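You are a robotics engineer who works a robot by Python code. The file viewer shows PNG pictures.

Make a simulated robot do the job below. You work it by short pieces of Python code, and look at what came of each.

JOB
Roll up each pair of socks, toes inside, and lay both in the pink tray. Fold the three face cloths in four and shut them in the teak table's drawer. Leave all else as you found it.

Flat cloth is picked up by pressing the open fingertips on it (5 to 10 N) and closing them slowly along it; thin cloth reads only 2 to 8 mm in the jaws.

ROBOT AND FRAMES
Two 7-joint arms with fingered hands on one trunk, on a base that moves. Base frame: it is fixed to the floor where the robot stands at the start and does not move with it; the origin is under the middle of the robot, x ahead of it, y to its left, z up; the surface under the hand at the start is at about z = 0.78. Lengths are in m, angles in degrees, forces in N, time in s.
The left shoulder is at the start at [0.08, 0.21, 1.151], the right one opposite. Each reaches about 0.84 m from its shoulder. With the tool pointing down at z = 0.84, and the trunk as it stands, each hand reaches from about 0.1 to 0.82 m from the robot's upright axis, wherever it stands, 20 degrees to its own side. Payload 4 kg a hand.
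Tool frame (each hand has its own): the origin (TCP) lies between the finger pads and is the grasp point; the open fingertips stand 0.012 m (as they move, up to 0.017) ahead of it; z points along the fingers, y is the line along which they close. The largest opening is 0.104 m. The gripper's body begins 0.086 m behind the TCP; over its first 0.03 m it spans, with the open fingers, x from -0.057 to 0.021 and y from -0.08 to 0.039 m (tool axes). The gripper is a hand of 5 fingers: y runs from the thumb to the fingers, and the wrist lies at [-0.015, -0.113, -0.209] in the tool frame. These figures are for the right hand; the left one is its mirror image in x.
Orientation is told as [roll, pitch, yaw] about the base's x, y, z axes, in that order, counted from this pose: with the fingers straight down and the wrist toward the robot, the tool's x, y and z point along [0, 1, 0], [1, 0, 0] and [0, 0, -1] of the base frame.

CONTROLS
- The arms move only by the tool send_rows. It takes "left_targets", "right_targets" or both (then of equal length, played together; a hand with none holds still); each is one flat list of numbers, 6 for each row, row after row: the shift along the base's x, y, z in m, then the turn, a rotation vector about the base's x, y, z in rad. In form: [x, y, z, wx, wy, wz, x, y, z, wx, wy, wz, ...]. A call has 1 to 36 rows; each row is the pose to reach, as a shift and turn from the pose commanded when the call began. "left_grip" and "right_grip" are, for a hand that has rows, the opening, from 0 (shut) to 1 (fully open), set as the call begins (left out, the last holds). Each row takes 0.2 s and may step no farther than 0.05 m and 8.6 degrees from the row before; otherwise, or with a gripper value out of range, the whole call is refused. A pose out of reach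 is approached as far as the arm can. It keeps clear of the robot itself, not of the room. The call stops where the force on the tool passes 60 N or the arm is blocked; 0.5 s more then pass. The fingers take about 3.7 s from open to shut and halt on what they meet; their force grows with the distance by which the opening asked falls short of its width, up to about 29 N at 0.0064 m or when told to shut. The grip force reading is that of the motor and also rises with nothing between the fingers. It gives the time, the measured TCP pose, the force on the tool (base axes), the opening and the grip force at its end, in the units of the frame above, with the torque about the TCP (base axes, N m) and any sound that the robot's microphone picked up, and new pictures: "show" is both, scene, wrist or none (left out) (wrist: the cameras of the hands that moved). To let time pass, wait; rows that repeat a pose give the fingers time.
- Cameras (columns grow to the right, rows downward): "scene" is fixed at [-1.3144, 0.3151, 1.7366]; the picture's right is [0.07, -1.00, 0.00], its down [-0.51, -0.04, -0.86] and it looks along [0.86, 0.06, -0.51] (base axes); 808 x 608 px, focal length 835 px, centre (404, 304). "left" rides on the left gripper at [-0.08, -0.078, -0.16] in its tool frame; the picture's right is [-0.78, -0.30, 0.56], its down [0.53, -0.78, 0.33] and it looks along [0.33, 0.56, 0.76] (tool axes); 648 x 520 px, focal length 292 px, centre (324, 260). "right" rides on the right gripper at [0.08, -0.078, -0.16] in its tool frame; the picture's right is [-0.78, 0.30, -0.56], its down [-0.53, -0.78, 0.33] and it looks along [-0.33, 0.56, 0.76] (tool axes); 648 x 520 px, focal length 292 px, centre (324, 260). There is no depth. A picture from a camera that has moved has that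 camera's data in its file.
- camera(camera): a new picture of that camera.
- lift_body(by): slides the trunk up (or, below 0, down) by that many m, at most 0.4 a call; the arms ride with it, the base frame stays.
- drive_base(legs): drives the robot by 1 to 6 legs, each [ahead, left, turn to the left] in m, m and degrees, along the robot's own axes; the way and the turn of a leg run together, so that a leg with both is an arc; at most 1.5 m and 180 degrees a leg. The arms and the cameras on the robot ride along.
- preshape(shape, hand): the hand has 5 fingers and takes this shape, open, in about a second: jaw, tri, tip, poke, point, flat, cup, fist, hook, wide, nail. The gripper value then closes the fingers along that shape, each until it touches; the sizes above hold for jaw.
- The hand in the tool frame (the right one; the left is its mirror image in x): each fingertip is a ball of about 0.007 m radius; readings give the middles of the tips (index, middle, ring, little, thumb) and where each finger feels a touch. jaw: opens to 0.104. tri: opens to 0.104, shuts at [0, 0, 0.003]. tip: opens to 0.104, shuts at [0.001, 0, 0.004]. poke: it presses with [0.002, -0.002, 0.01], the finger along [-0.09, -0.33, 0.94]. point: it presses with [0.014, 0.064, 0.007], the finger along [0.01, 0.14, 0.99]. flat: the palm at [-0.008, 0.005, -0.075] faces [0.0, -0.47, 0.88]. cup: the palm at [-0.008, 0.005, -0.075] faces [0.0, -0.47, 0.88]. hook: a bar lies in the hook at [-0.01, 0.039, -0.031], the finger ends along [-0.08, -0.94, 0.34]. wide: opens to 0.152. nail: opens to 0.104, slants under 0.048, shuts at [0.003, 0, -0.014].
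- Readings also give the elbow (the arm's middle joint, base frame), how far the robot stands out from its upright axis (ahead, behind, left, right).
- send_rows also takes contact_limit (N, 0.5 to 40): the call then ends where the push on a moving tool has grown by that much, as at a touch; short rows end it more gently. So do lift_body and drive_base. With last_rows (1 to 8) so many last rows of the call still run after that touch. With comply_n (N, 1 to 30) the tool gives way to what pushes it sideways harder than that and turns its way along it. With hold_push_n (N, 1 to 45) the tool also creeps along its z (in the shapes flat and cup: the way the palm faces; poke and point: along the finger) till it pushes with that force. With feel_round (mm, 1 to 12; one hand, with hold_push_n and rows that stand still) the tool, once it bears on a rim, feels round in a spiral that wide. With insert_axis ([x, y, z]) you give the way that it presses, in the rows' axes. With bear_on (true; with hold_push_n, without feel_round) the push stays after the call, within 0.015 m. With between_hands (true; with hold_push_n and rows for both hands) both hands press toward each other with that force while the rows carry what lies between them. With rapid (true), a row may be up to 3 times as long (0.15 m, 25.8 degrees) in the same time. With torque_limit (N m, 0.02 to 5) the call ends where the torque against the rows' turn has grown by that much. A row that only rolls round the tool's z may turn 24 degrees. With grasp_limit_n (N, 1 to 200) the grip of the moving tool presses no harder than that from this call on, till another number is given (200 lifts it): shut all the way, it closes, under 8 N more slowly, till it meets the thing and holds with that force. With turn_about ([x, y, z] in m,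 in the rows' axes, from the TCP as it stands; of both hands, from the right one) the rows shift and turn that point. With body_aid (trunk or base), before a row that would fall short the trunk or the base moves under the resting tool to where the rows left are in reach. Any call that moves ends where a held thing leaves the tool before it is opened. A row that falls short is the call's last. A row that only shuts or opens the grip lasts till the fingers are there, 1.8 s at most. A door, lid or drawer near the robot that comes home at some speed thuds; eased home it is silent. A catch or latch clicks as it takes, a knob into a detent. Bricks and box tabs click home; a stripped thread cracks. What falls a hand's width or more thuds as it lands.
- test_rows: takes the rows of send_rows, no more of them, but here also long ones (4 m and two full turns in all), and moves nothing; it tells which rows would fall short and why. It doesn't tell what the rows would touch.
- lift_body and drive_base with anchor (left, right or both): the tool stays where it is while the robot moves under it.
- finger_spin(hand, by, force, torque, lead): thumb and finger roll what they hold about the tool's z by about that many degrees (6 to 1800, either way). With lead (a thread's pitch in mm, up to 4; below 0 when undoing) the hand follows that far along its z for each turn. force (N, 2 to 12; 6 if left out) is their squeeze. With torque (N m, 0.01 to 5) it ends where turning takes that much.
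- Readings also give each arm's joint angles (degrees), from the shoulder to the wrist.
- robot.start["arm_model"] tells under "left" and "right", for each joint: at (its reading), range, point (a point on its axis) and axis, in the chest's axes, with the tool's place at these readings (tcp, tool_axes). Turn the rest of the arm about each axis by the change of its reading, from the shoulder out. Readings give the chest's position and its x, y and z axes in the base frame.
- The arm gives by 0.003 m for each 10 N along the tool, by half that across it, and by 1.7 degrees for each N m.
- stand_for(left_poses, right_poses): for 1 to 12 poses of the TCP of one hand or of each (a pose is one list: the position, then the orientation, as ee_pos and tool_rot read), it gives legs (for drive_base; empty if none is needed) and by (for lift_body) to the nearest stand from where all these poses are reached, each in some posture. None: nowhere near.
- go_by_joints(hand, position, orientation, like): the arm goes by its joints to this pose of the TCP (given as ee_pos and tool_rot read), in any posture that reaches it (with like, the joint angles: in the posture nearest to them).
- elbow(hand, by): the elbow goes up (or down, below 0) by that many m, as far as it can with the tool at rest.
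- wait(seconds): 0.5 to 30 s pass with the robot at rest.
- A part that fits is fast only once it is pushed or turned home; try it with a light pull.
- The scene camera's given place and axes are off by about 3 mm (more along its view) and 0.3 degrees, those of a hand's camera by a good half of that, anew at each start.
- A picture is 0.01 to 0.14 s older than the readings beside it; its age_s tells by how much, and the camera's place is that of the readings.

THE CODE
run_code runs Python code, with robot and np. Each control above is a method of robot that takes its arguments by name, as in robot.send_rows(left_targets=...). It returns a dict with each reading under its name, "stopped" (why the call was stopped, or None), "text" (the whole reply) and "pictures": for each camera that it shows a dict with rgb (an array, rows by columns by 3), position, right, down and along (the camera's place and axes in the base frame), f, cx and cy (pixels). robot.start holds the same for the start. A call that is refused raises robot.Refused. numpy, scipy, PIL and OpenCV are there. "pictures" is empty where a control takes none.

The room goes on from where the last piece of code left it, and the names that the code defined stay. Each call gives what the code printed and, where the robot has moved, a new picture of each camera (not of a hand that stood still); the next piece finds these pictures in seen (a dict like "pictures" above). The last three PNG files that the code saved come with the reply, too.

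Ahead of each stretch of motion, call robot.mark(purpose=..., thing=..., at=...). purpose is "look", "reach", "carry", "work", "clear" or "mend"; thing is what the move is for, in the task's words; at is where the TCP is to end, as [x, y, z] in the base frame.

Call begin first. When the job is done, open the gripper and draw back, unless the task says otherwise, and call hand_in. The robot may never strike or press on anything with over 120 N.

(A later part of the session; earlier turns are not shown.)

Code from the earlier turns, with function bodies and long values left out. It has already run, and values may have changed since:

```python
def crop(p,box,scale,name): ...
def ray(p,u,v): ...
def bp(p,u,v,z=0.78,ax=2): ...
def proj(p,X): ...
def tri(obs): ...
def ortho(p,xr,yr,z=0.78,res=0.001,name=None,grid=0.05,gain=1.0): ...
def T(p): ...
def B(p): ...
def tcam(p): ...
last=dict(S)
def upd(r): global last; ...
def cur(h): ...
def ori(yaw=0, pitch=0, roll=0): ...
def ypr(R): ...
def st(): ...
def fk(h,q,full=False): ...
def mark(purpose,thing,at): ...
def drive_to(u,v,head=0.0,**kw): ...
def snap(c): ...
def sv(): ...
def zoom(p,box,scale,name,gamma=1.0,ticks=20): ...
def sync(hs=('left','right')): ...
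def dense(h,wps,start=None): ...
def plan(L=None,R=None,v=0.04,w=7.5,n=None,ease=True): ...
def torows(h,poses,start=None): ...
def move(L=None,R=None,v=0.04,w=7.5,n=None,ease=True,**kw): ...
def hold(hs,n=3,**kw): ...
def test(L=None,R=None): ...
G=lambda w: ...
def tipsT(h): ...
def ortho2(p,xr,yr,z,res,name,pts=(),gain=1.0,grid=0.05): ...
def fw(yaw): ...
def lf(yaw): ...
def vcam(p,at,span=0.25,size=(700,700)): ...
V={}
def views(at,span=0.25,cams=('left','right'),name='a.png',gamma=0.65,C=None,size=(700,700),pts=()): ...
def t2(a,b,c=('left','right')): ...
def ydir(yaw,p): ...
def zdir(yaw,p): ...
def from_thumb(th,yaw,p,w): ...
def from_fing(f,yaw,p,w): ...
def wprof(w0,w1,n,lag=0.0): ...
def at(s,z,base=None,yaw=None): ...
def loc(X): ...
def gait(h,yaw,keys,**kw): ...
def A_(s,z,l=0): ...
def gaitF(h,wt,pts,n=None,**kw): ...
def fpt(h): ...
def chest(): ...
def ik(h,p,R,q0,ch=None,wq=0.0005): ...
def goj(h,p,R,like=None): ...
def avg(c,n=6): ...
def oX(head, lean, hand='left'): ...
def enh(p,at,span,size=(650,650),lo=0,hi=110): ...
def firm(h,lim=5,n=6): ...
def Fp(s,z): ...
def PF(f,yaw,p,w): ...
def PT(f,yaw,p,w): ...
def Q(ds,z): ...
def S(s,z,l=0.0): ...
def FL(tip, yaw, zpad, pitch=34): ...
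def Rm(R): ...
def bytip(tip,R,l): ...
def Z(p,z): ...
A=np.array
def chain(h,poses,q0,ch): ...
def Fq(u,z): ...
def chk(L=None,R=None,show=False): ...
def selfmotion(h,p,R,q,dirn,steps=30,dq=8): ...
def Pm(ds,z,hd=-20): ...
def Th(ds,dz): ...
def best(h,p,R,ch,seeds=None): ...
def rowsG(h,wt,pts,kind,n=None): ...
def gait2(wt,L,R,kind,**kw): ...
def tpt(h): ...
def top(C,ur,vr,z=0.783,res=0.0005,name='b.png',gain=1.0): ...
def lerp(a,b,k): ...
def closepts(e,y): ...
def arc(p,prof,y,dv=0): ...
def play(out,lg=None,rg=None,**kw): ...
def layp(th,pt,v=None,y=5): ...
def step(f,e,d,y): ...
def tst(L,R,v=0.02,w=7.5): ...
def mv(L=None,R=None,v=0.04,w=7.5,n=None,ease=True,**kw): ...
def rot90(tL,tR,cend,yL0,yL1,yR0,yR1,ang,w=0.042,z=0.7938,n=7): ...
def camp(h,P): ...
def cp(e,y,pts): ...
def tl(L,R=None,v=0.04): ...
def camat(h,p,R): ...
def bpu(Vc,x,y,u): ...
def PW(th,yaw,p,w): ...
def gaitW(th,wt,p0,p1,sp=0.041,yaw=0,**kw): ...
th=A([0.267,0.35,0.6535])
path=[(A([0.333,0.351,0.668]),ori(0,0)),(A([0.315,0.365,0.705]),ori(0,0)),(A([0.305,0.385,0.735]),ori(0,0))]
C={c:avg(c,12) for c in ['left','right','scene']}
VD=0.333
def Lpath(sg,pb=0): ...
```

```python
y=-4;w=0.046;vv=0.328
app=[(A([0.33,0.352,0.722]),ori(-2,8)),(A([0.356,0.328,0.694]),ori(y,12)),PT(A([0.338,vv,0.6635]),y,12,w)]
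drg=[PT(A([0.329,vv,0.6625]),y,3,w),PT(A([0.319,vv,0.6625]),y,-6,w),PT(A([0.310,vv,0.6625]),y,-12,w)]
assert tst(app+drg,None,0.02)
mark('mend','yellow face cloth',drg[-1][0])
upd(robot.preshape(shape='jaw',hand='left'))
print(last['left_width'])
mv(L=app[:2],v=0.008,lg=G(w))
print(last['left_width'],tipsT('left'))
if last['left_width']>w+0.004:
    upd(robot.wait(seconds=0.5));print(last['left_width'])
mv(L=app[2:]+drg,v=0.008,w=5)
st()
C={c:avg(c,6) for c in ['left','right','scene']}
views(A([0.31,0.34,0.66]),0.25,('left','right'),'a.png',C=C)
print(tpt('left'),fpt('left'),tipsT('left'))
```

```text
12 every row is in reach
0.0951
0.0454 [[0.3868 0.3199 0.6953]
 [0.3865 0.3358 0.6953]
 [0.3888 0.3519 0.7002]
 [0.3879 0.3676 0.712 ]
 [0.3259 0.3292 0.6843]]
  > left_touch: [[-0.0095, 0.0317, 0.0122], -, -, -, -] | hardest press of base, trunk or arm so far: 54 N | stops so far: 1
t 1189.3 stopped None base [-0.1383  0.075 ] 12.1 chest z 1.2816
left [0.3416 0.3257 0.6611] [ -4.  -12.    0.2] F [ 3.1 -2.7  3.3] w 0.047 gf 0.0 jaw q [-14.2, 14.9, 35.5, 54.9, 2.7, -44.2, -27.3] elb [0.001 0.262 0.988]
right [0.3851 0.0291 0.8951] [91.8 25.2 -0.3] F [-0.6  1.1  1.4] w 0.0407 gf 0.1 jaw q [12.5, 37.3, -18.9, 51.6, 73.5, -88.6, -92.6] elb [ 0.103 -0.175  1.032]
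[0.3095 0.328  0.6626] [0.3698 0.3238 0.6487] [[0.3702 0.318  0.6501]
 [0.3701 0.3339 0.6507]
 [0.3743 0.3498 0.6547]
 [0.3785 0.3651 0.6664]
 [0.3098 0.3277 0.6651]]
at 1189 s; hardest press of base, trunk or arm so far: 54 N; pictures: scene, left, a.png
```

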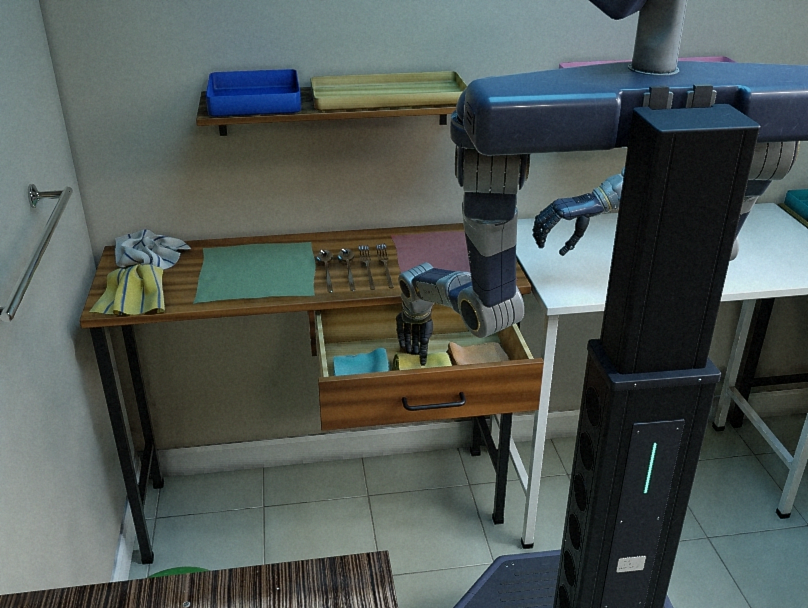

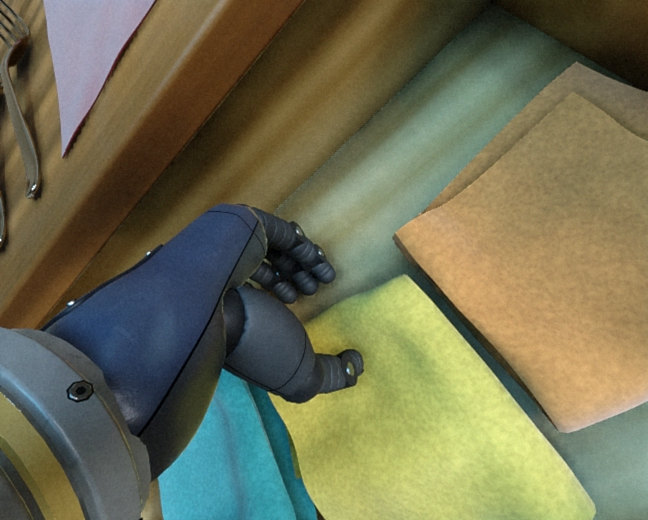

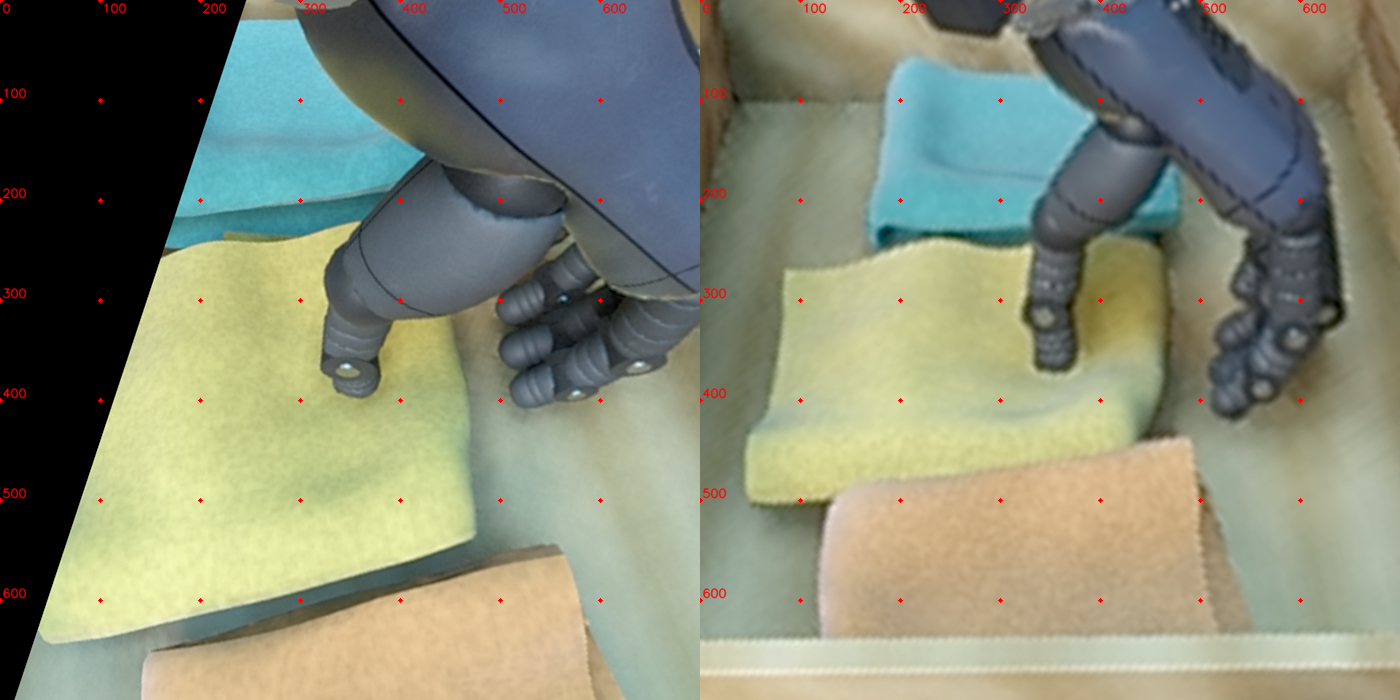

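```python
th=A([0.310,vv,0.6625]);VD=0.338
lift=[(A([0.305,0.327,0.70]),ori(y,-9)),(A([0.305,0.331,0.765]),ori(y,6)),(A([0.34,VD,0.803]),ori(y,24)),(A([0.380,VD+0.006,0.798]),ori(y,38))]
layb=[(A([0.386,VD+0.006,0.776]),ori(y,40)),(A([0.37,VD+0.002,0.76]),ori(y,40)),(A([0.335,VD-0.003,0.751]),ori(y,36)),(A([0.305,0.333,0.738]),ori(y,30)),(A([0.284,0.333,0.712]),ori(y,19)),(A([0.273,0.333,0.685]),ori(y,9)),(A([0.270,0.333,0.667]),ori(y,3)),(A([0.247,0.333,0.674]),ori(y,-11))]
tl([PT(th,y,-17,0.015)]+lift+layb,None,0.02)
gait('left',y,[(0.0,[(th,-14.5),(th,-17),(th,-17),(Z(th,0.663),-14)])],grasp_limit_n=12)
firm('left',10,5)
st()
C0={c:avg(c,4) for c in ['left','right']}
assert last['left_grasp_force']>8
mark('carry','yellow face cloth',A([0.27,0.333,0.667]))
mv(L=lift,v=0.018,w=6)
st();print(last['left_fingertips'])
C={c:avg(c,8) for c in ['left','right','scene']}
views(A([0.30,0.34,0.66]),0.22,('left','right'),'c.png',C=C0)
views(A([0.37,0.34,0.73]),0.26,('left','right'),'a.png',C=C,gamma=0.55)
views(A([0.37,0.34,0.73]),0.3,('scene',),'b.png',C=C)
```

```text
28 every row is in reach
left fingertips at the last pose, as now bent (base frame): [[0.199, 0.376, 0.664], [0.197, 0.393, 0.665], [0.196, 0.409, 0.668], [0.198, 0.425, 0.68], [0.138, 0.373, 0.677]]
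left grip 11.7 0.0008 [[-0.0062, 0.0051, 0.0052], [0.0113, 0.0037, 0.0045], [0.0276, -0.0004, 0.0004], [0.0416, 0.0011, -0.0124], [-0.0012, -0.0167, 0.0033]]
t 1191.6 stopped None base [-0.1383  0.075 ] 12.1 chest z 1.2815
left [0.3176 0.3267 0.6645] [ -4. -14.  -0.] F [ 2.2 -0.5  0.3] w 0.0008 gf 11.7 jaw q [-15.9, 11.0, 34.9, 60.0, 3.6, -47.7, -25.2] elb [-0.019  0.266  0.984]
right [0.3852 0.0294 0.8952] [91.8 25.1 -0.3] F [-0.5  1.2  1.4] w 0.0407 gf 0.2 jaw q [12.5, 37.3, -18.9, 51.6, 73.5, -88.6, -92.6] elb [ 0.103 -0.175  1.032]
t 1195.7 stopped None base [-0.1383  0.075 ] 12.1 chest z 1.2817
left [0.3802 0.3434 0.7982] [-3.9 38.1  0. ] F [-2.2 -1.4  0. ] w 0.0 gf 12.1 jaw q [-28.7, -9.2, 40.7, 74.8, 117.2, -18.1, -116.4] elb [-0.117  0.308  0.988]
right [0.3854 0.0296 0.8952] [91.8 25.1 -0.3] F [-1.2  1.6  1.4] w 0.0407 gf 0.1 jaw q [12.5, 37.4, -18.9, 51.5, 73.5, -88.5, -92.6] elb [ 0.103 -0.175  1.032]
[[-0.0057, 0.0069, 0.0051], [0.0116, 0.0034, 0.0064], [0.0276, -0.0004, 0.0004], [0.0416, 0.0011, -0.0124], [-0.001, -0.0124, 0.0027]]
at 1197 s; hardest press of base, trunk or arm so far: 54 N; pictures: scene, left, c.png, a.png, b.png
```

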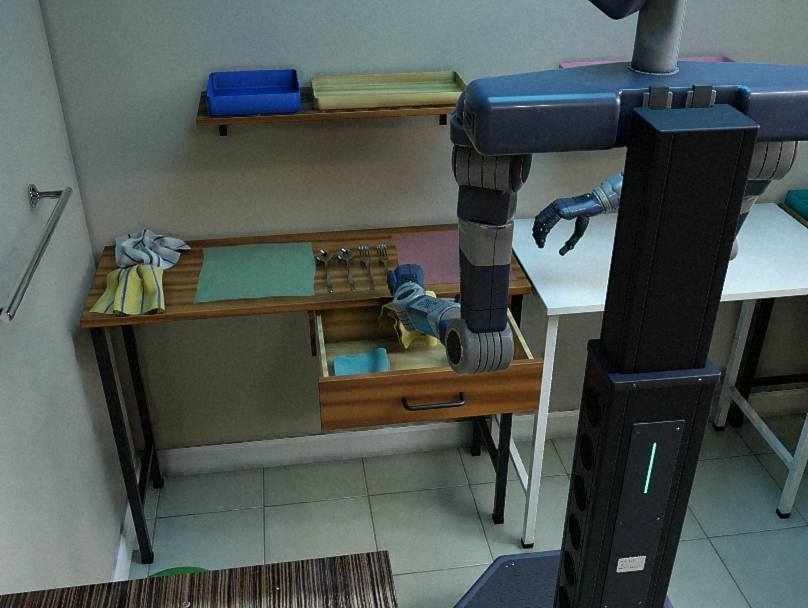

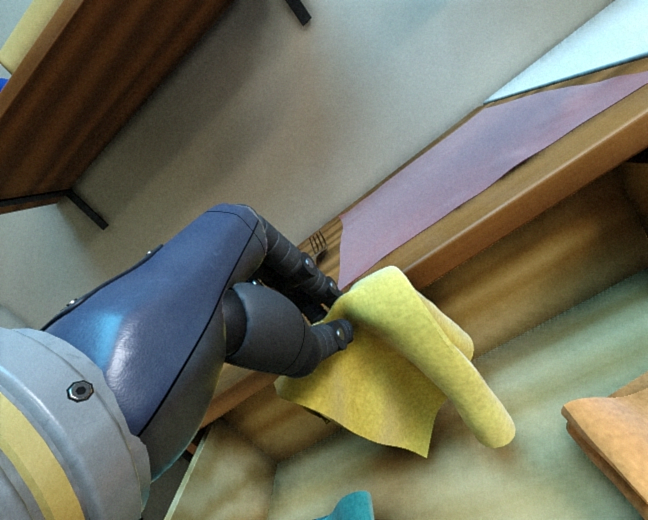

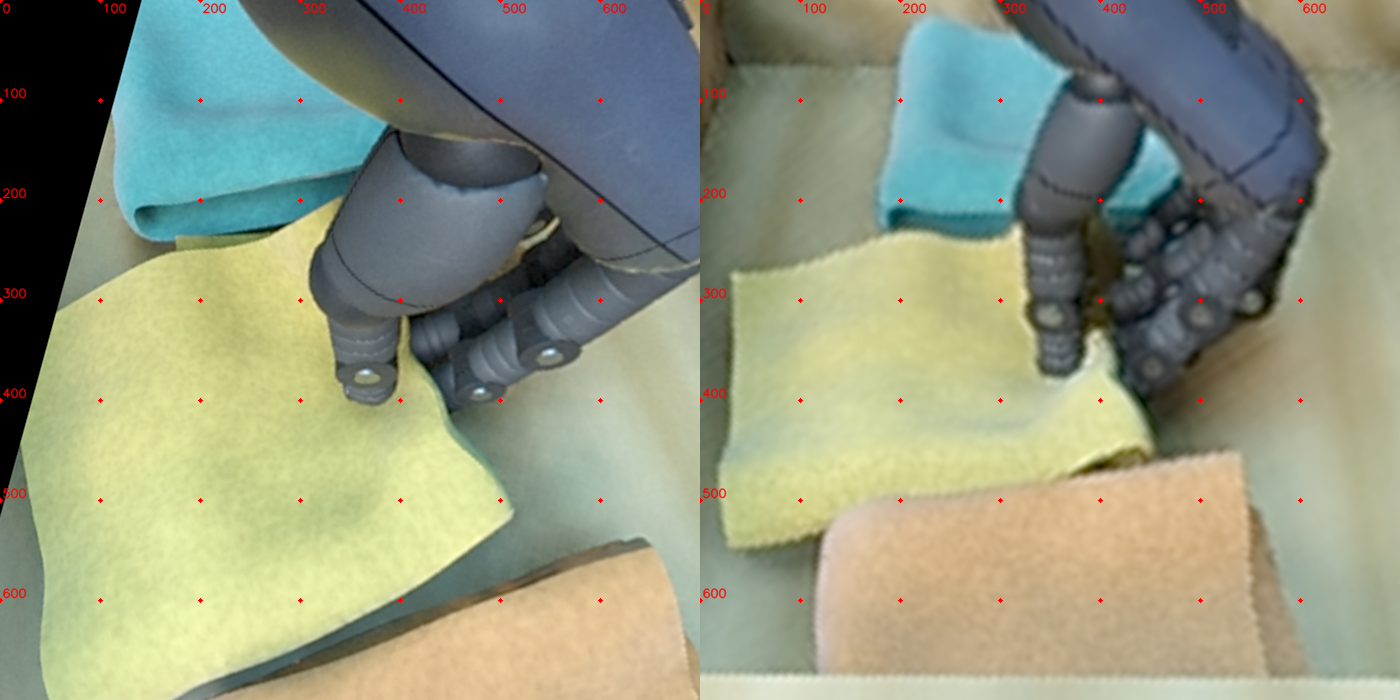

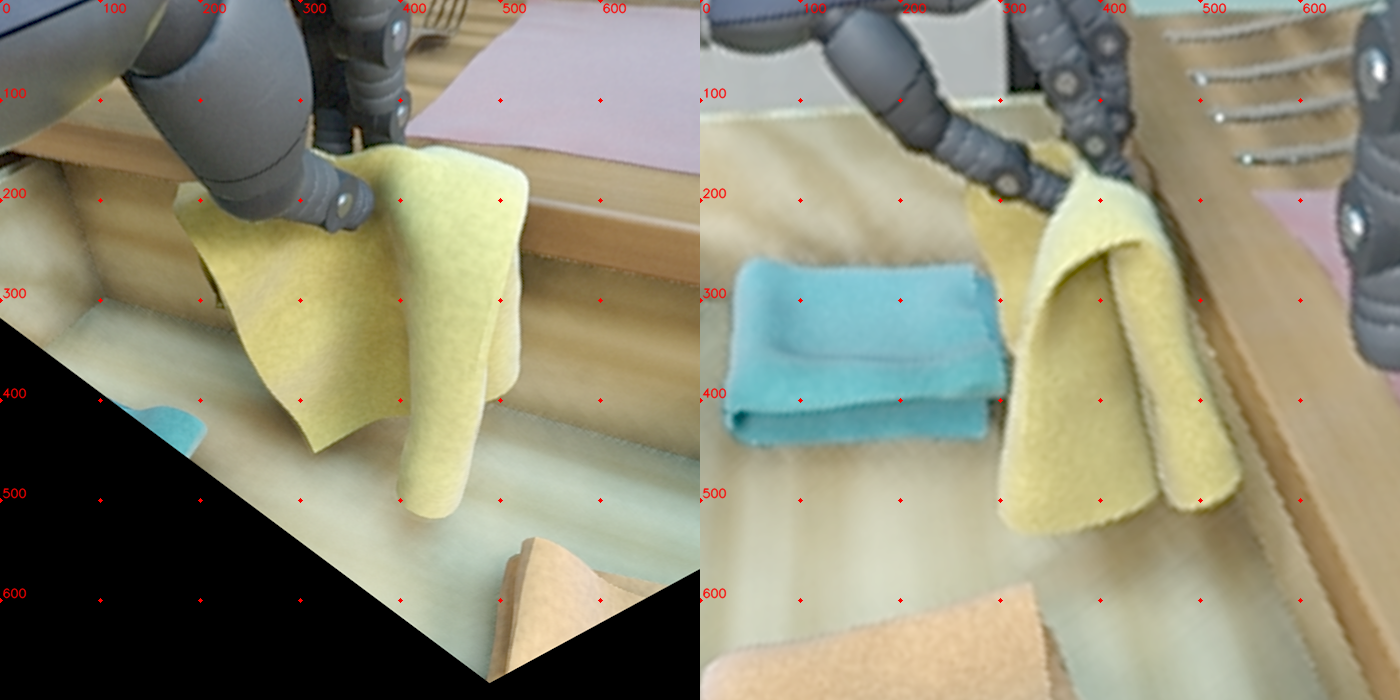

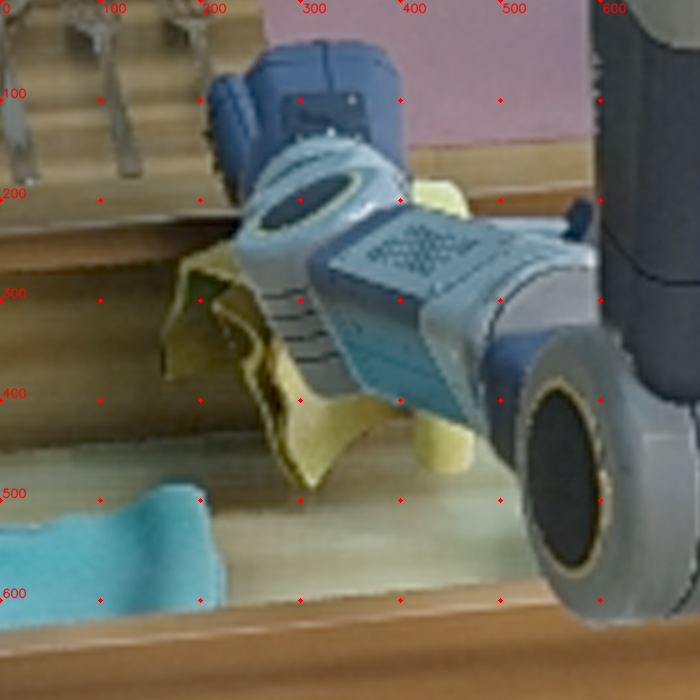

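```python
Vl,Vr,Vs=V['left'],V['right'],V['scene']
print('back L',tri([(Vl,315,452),(Vs,312,487)]))
print('back R',tri([(Vl,430,515),(Vs,445,470)]),tri([(Vl,430,515),(Vr,322,528)]))
print('front R',tri([(Vl,510,385),(Vr,505,505)]))
print('fold R',tri([(Vl,525,185),(Vr,415,240)]))
print('fold L',tri([(Vl,178,190),(Vs,185,262)]))
print('front L',[bpu(Vs,165,378,u) for u in (0.38,0.40,0.42,0.44)],tri([(Vl,220,305),(Vs,165,378)]))
print('mid low',tri([(Vl,410,415),(Vs,385,408)]),[bp(Vr,455,497,z) for z in (0.67,0.68,0.69)])
```

```text
back L (array([0.37  , 0.3571, 0.6616]), [np.float64(0.0005245598317896632), np.float64(0.0005245598317896928)])
back R (array([0.3517, 0.2995, 0.675 ]), [np.float64(0.001930508325374639), np.float64(0.001930508325374605)]) (array([0.352 , 0.2987, 0.6779]), [np.float64(0.003031048130786965), np.float64(0.0030310481307869925)])
front R (array([0.417 , 0.2841, 0.6936]), [np.float64(0.0019048863836440423), np.float64(0.001904886383644078)])
fold R (array([0.3843, 0.2914, 0.7988]), [np.float64(0.00024541067874573876), np.float64(0.00024541067874570346)])
fold L (array([0.3754, 0.4096, 0.7777]), [np.float64(0.000329384094461386), np.float64(0.00032938409446129437)])
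front L [array([0.38  , 0.4189, 0.7173]), array([0.4   , 0.4167, 0.7045]), array([0.42  , 0.4146, 0.6918]), array([0.44  , 0.4125, 0.679 ])] (array([0.397 , 0.4174, 0.7077]), [np.float64(0.001146507909978012), np.float64(0.0011465079099780711)])
mid low (array([0.3894, 0.3205, 0.6851]), [np.float64(0.001223865509648685), np.float64(0.001223865509648635)]) [array([0.4088, 0.324 , 0.67  ]), array([0.4059, 0.3111, 0.68  ]), array([0.4029, 0.2981, 0.69  ])]
at 1197 s; hardest press of base, trunk or arm so far: 54 N; pictures: none, as the robot has not moved
```

```python
l1=[(A([0.388,0.360,0.786]),ori(y,40)),(A([0.388,0.362,0.776]),ori(y,41)),(A([0.378,0.345,0.769]),ori(y,41)),(A([0.362,0.329,0.764]),ori(y,40)),(A([0.338,0.324,0.758]),ori(y,37)),(A([0.312,0.325,0.748]),ori(y,32))]
mv(L=l1,v=0.010,w=5)
st()
C={c:avg(c,8) for c in ['left','right','scene']}
views(A([0.34,0.34,0.69]),0.24,('left','right'),'a.png',C=C,gamma=0.55)
views(A([0.34,0.34,0.70]),0.3,('scene',),'b.png',C=C)
```

```text
t 1200.4 stopped None base [-0.1383  0.075 ] 12.1 chest z 1.2816
left [0.3119 0.3252 0.7483] [-4.  32.1  0.4] F [ 0.8 -1.7  0.3] w 0.0 gf 11.9 jaw q [-19.4, -18.0, 24.7, 75.5, 138.5, -14.5, -135.5] elb [-0.161  0.318  1.002]
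right [0.3853 0.0294 0.8952] [91.8 25.1 -0.2] F [-1.3  1.6  1.4] w 0.0407 gf 0.1 jaw q [12.5, 37.4, -18.9, 51.4, 73.6, -88.5, -92.6] elb [ 0.103 -0.175  1.032]
at 1200 s; hardest press of base, trunk or arm so far: 54 N; pictures: scene, left, a.png, b.png
```

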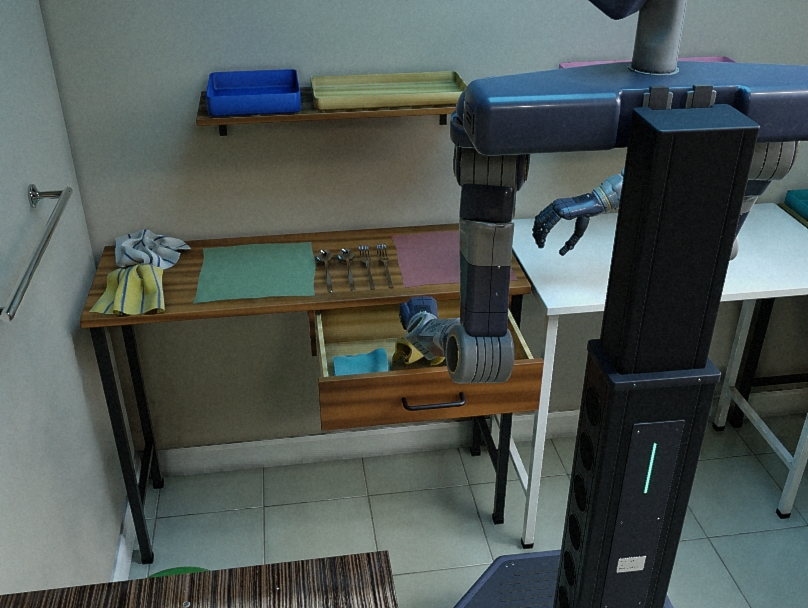

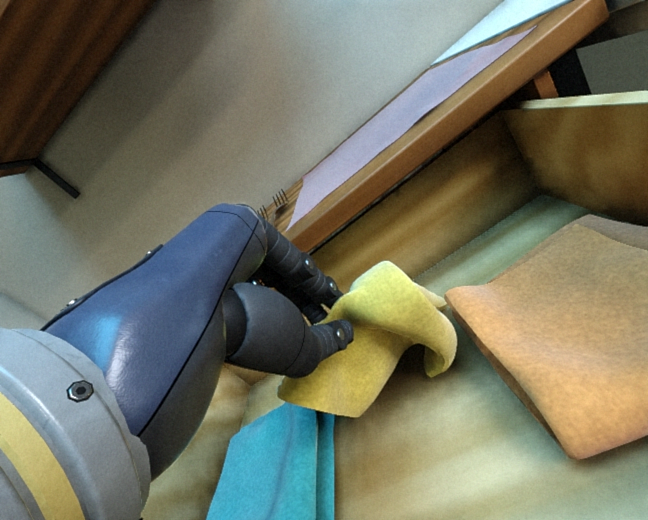

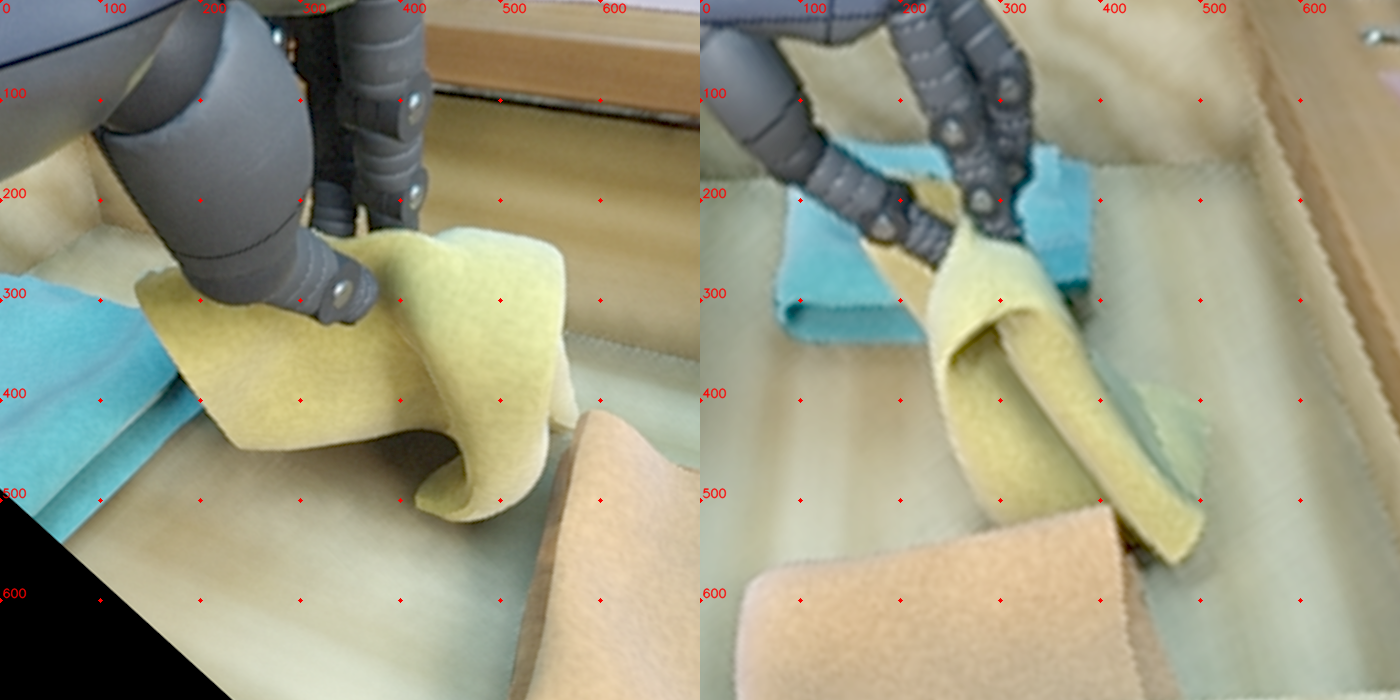

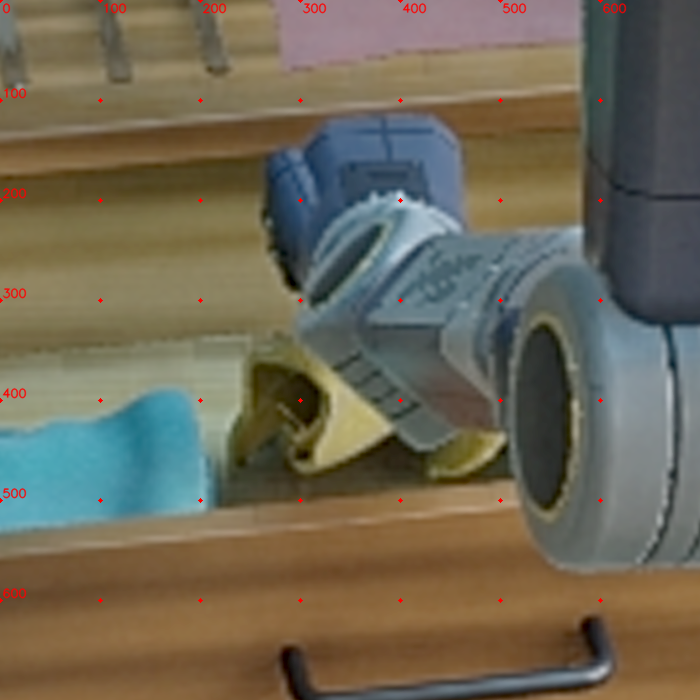

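```python
Vl,Vr,Vs=V['left'],V['right'],V['scene']
print('tip R',tri([(Vl,418,500),(Vs,430,470)]),bp(Vl,418,503,0.646),bp(Vl,465,521,0.646),bp(Vl,545,470,0.66),bp(Vl,462,462,0.645))
print('left foot',tri([(Vl,240,447),(Vs,305,470)]),bp(Vl,430,430,0.66))
print('front R',tri([(Vl,577,428),(Vr,472,562)]))
print('trail',bp(Vr,430,380,0.646),bp(Vr,510,410,0.646),bp(Vr,505,490,0.646))
print('front L',[bpu(Vs,237,462,u) for u in (0.31,0.33,0.35)])
C={c:avg(c,16) for c in ['left','scene']}
views(A([0.33,0.30,0.66]),0.12,('left','scene'),'a.png',C=C,gamma=0.5)
```

```text
tip R (array([0.3264, 0.3071, 0.6432]), [np.float64(0.00019367509879426363), np.float64(0.0001936750987943244)]) [0.323  0.3061 0.646 ] [0.3223 0.2888 0.646 ] [0.3429 0.2687 0.66  ] [0.3492 0.2986 0.645 ]
left foot (array([0.305 , 0.3651, 0.6643]), [np.float64(0.00013060697455452344), np.float64(0.00013060697455455537)]) [0.3449 0.3106 0.66  ]
front R (array([0.3728, 0.264 , 0.6579]), [np.float64(0.0015625678141473608), np.float64(0.0015625678141473487)])
trail [0.3733 0.3809 0.646 ] [0.4008 0.3601 0.646 ] [0.3922 0.3145 0.646 ]
front L [array([0.31  , 0.3935, 0.668 ]), array([0.33  , 0.3909, 0.654 ]), array([0.35  , 0.3883, 0.64  ])]
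at 1200 s; hardest press of base, trunk or arm so far: 54 N; pictures: a.png
```

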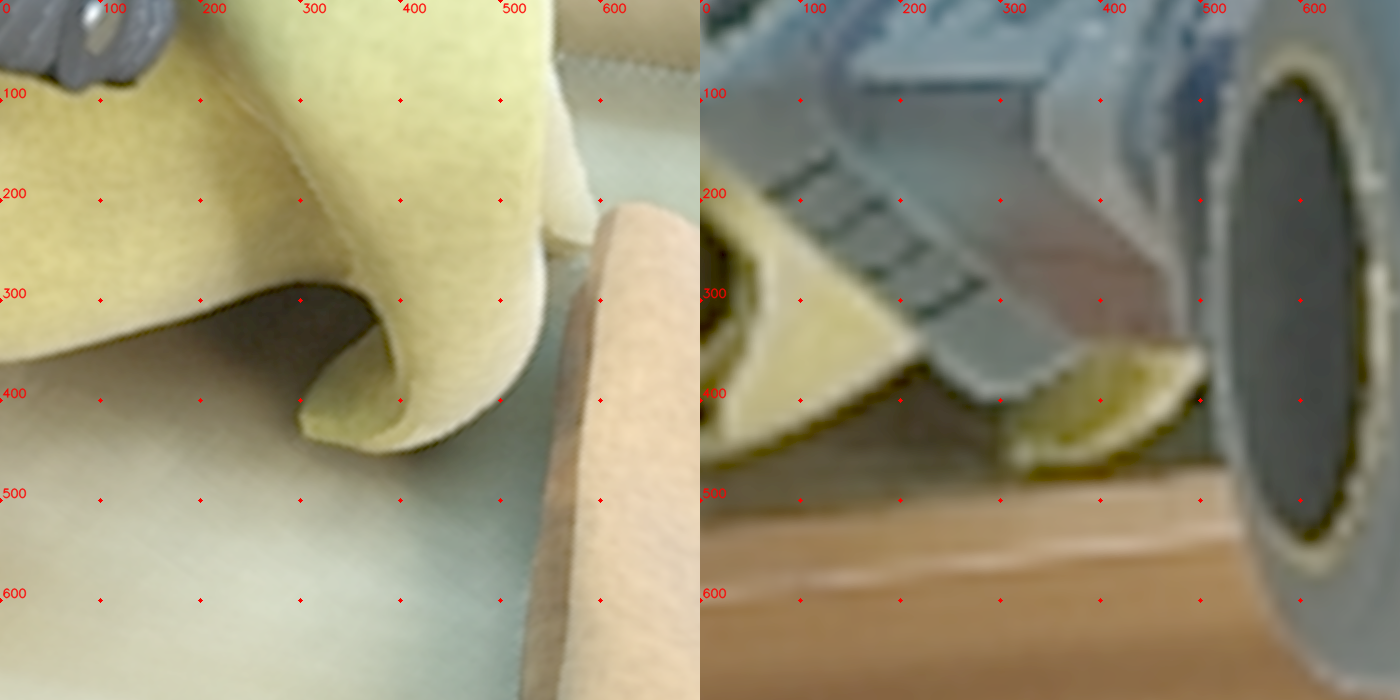

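```python
l2=[(A([0.320,0.313,0.768]),ori(y,34)),(A([0.321,0.314,0.772]),ori(y,35)),(A([0.319,0.328,0.765]),ori(y,35)),(A([0.312,0.347,0.759]),ori(y,34)),(A([0.298,0.353,0.750]),ori(y,31))]
mark('mend','yellow face cloth',l2[-1][0])
mv(L=l2,v=0.009,w=5)
st()
C={c:avg(c,8) for c in ['left','right','scene']}
views(A([0.33,0.34,0.68]),0.24,('left','right'),'a.png',C=C,gamma=0.55)
views(A([0.33,0.34,0.69]),0.25,('scene',),'b.png',C=C)
```

```text
t 1203.4 stopped None base [-0.1383  0.075 ] 12.1 chest z 1.2816
left [0.2981 0.3529 0.7498] [-4.  30.9  0.1] F [ 0.2 -2.7 -0.3] w 0.0 gf 11.3 jaw q [-25.4, -20.9, 32.5, 76.7, 130.8, -16.2, -125.0] elb [-0.171  0.332  1.007]
right [0.3853 0.0294 0.8951] [91.8 25.1 -0.2] F [-1.2  1.6  1.4] w 0.0407 gf 0.0 jaw q [12.5, 37.4, -18.9, 51.3, 73.6, -88.5, -92.7] elb [ 0.103 -0.175  1.032]
at 1204 s; hardest press of base, trunk or arm so far: 54 N; pictures: scene, left, a.png, b.png
```

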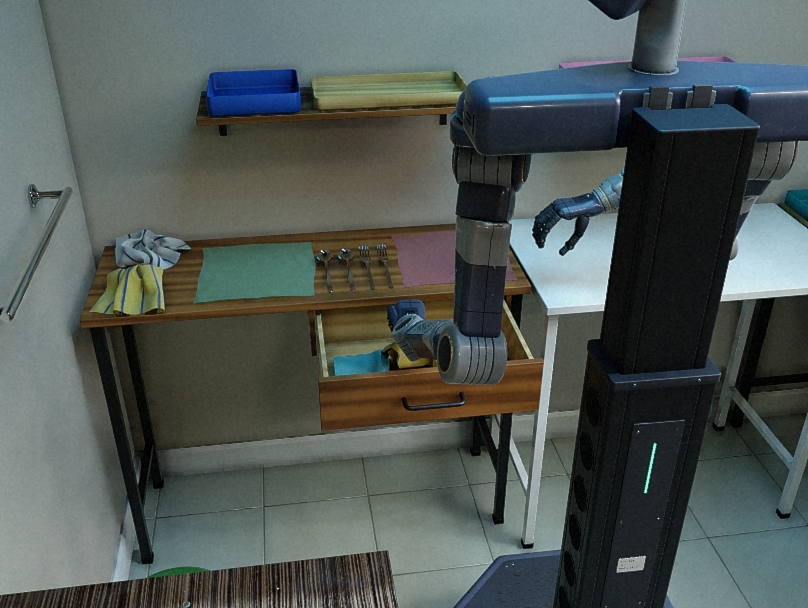

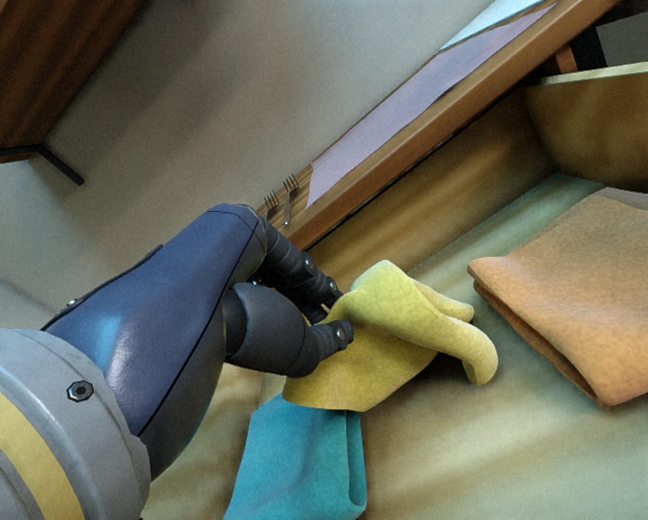

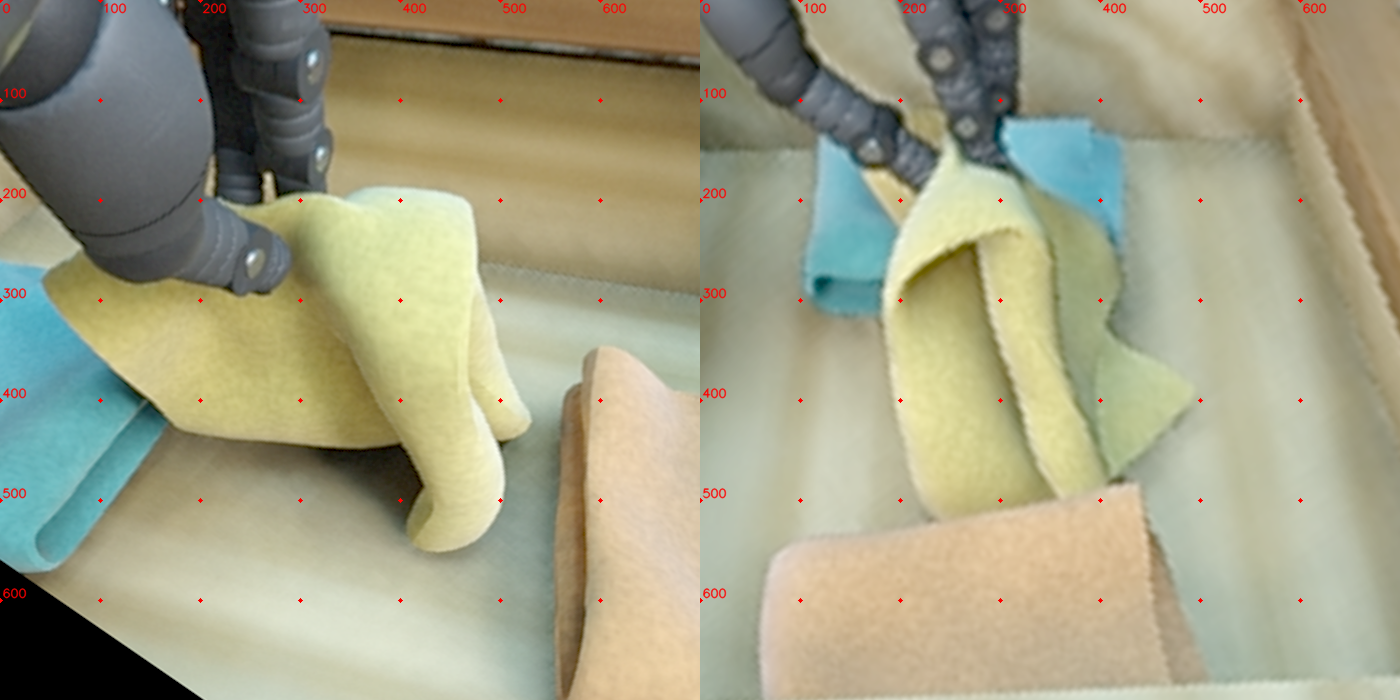

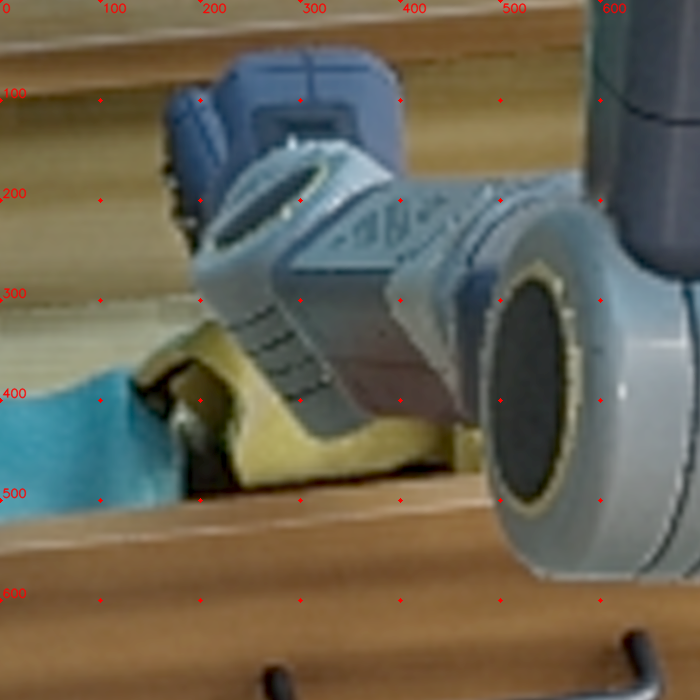

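```python
UD=0.305
lft=[(A([0.305,0.36,0.80]),ori(2,25)),(A([0.305,0.42,0.865]),ori(25,16)),(A([UD,0.52,0.89]),ori(60,10)),(A([UD,0.61,0.875]),ori(85,8)),(A([UD,0.635,0.82]),ori(90,8)),(A([UD,0.63,0.782]),ori(90,8))]
sw=[(A([UD,0.59,0.776]),ori(90,12)),(A([UD,0.55,0.776]),ori(90,15)),(A([UD,0.505,0.763]),ori(90,15)),(A([UD,0.475,0.735]),ori(90,12)),(A([UD,0.44,0.725]),ori(90,12)),(A([UD,0.37,0.72]),ori(90,10)),(A([UD,0.315,0.695]),ori(90,0)),(A([UD,0.292,0.671]),ori(90,-12)),(A([UD,0.278,0.678]),ori(90,-25)),(A([UD,0.285,0.74]),ori(90,-15))]
P_=tl(lft+sw,None,0.04)
q=A(last['left_joint angles'])
for p,R in lft+sw:
    q,e,a,pts=ik('left',p,R,q,wq=0.001);print('  ',p,ypr(R).round()[:2],q.round(),round(e,3),round(a,1),'elb',pts[3].round(2),'wr',pts[5].round(2))
```

```text
34 every row is in reach
left fingertips at the last pose, as now bent (base frame): [[0.242, 0.35, 0.733], [0.226, 0.344, 0.733], [0.21, 0.338, 0.74], [0.195, 0.34, 0.751], [0.241, 0.331, 0.741]]
   [0.305 0.36  0.8  ] [ 2. 25.] [ -52.  -32.   41.   92.  149.   11. -124.] 0.0 0.1 elb [-0.17  0.41  1.03] wr [0.11 0.37 0.94]
   [0.305 0.42  0.865] [25. 16.] [ -68.  -37.   55.  106.  164.   49. -118.] 0.001 0.4 elb [-0.14  0.46  1.05] wr [0.15 0.36 1.03]
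   [0.305 0.52  0.89 ] [60. 10.] [ -89.  -25.   93.   99.  164.   76. -117.] 0.0 0.1 elb [-0.08  0.41  1.01] wr [0.22 0.4  1.08]
   [0.305 0.61  0.875] [85.  8.] [-107.  -31.  115.   81.  164.   83. -103.] 0.006 1.0 elb [-0.03  0.43  1.02] wr [0.27 0.47 1.06]
   [0.305 0.635 0.82 ] [90.  8.] [-107.  -32.  112.   70.  164.   76.  -93.] 0.012 2.0 elb [-0.03  0.44  1.02] wr [0.27 0.49 1.01]
   [0.305 0.63  0.782] [90.  8.] [-107.  -32.  108.   64.  164.   71.  -88.] 0.015 2.3 elb [-0.03  0.44  1.02] wr [0.27 0.49 0.97]
   [0.305 0.59  0.776] [90. 12.] [-107.  -33.   96.   67.  164.   77.  -77.] 0.014 2.1 elb [-0.02  0.45  1.03] wr [0.27 0.44 0.96]
   [0.305 0.55  0.776] [90. 15.] [-107.  -31.   90.   71.  160.   83.  -72.] 0.019 2.8 elb [-0.03  0.44  1.02] wr [0.26 0.39 0.95]
   [0.305 0.505 0.763] [90. 15.] [-107.  -24.   90.   73.  154.   84.  -71.] 0.025 3.8 elb [-0.04  0.41  1.01] wr [0.25 0.35 0.94]
   [0.305 0.475 0.735] [90. 12.] [-107.  -20.   90.   71.  153.   81.  -69.] 0.031 4.6 elb [-0.04  0.39  1.  ] wr [0.24 0.33 0.93]
   [0.305 0.44  0.725] [90. 12.] [-107.  -15.   90.   71.  148.   82.  -68.] 0.037 5.5 elb [-0.05  0.37  0.99] wr [0.23 0.3  0.92]
   [0.305 0.37  0.72 ] [90. 10.] [-107.   -6.   90.   74.  142.   83.  -67.] 0.047 7.0 elb [-0.06  0.33  0.98] wr [0.22 0.24 0.92]
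   [0.305 0.315 0.695] [90. -0.] [-107.   -4.   90.   74.  148.   79.  -66.] 0.051 7.5 elb [-0.07  0.31  0.98] wr [0.21 0.23 0.92]
   [0.305 0.292 0.671] [ 90. -12.] [-107.   -7.   90.   72.  162.   73.  -68.] 0.049 7.0 elb [-0.06  0.33  0.98] wr [0.22 0.25 0.91]
   [0.305 0.278 0.678] [ 90. -25.] [-47.  25.  72.  59. 142.  67. -99.] 0.0 0.1 elb [0.01 0.19 1.01] wr [0.29 0.26 0.92]
   [0.305 0.285 0.74 ] [ 90. -15.] [-55.  24.  70.  70. 135.  78. -94.] 0.0 0.0 elb [-0.    0.18  1.01] wr [0.29 0.23 0.97]
at 1204 s; hardest press of base, trunk or arm so far: 54 N; pictures: scene
```

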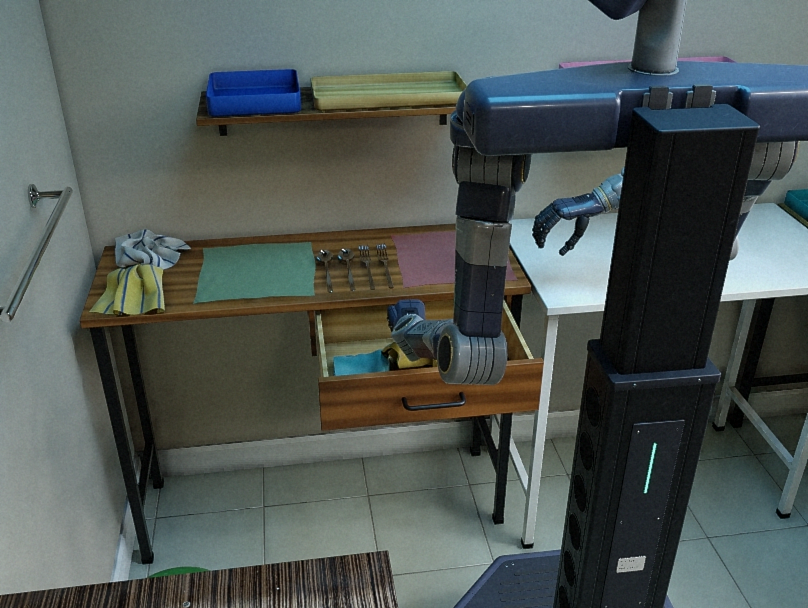

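```python
lft=[(A([0.305,0.352,0.795]),ori(-2,18)),(A([0.305,0.375,0.845]),ori(8,8)),(A([0.305,0.44,0.88]),ori(35,5)),(A([UD,0.53,0.89]),ori(65,5)),(A([UD,0.61,0.875]),ori(86,6)),(A([UD,0.64,0.83]),ori(90,8))]
rest=[(A([UD,0.638,0.785]),ori(90,8))]+sw
tl(lft+rest,None,0.03)
mark('mend','yellow face cloth',lft[-1][0])
mv(L=lft,v=0.025,w=6)
st()
C={c:avg(c,8) for c in ['left','right','scene']}
views(A([0.305,0.63,0.76]),0.26,('left','scene'),'a.png',C=C,gamma=0.55)
tl(rest,None,0.02)
```

```text
41 every row is in reach
left fingertips at the last pose, as now bent (base frame): [[0.242, 0.35, 0.733], [0.226, 0.344, 0.733], [0.21, 0.338, 0.74], [0.195, 0.34, 0.751], [0.241, 0.331, 0.741]]
t 1210.0 stopped None base [-0.1383  0.075 ] 12.1 chest z 1.2822
left [0.3053 0.6396 0.8293] [89.7  7.9  0.2] F [ 0.8 -2.7 -0.1] w 0.0 gf 12.2 jaw q [20.7, 24.3, 17.0, 66.9, -45.7, -65.6, 62.4] elb [0.046 0.32  1.001]
right [0.3853 0.0298 0.8951] [91.8 25.1 -0.3] F [-1.   1.5  1.2] w 0.0407 gf 0.0 jaw q [12.5, 37.3, -18.9, 51.5, 73.5, -88.5, -92.7] elb [ 0.103 -0.175  1.032]
33 every row is in reach
left fingertips at the last pose, as now bent (base frame): [[0.243, 0.347, 0.735], [0.226, 0.344, 0.732], [0.21, 0.338, 0.74], [0.195, 0.34, 0.751], [0.237, 0.329, 0.74]]
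at 1211 s; hardest press of base, trunk or arm so far: 54 N; pictures: scene, left, a.png
```

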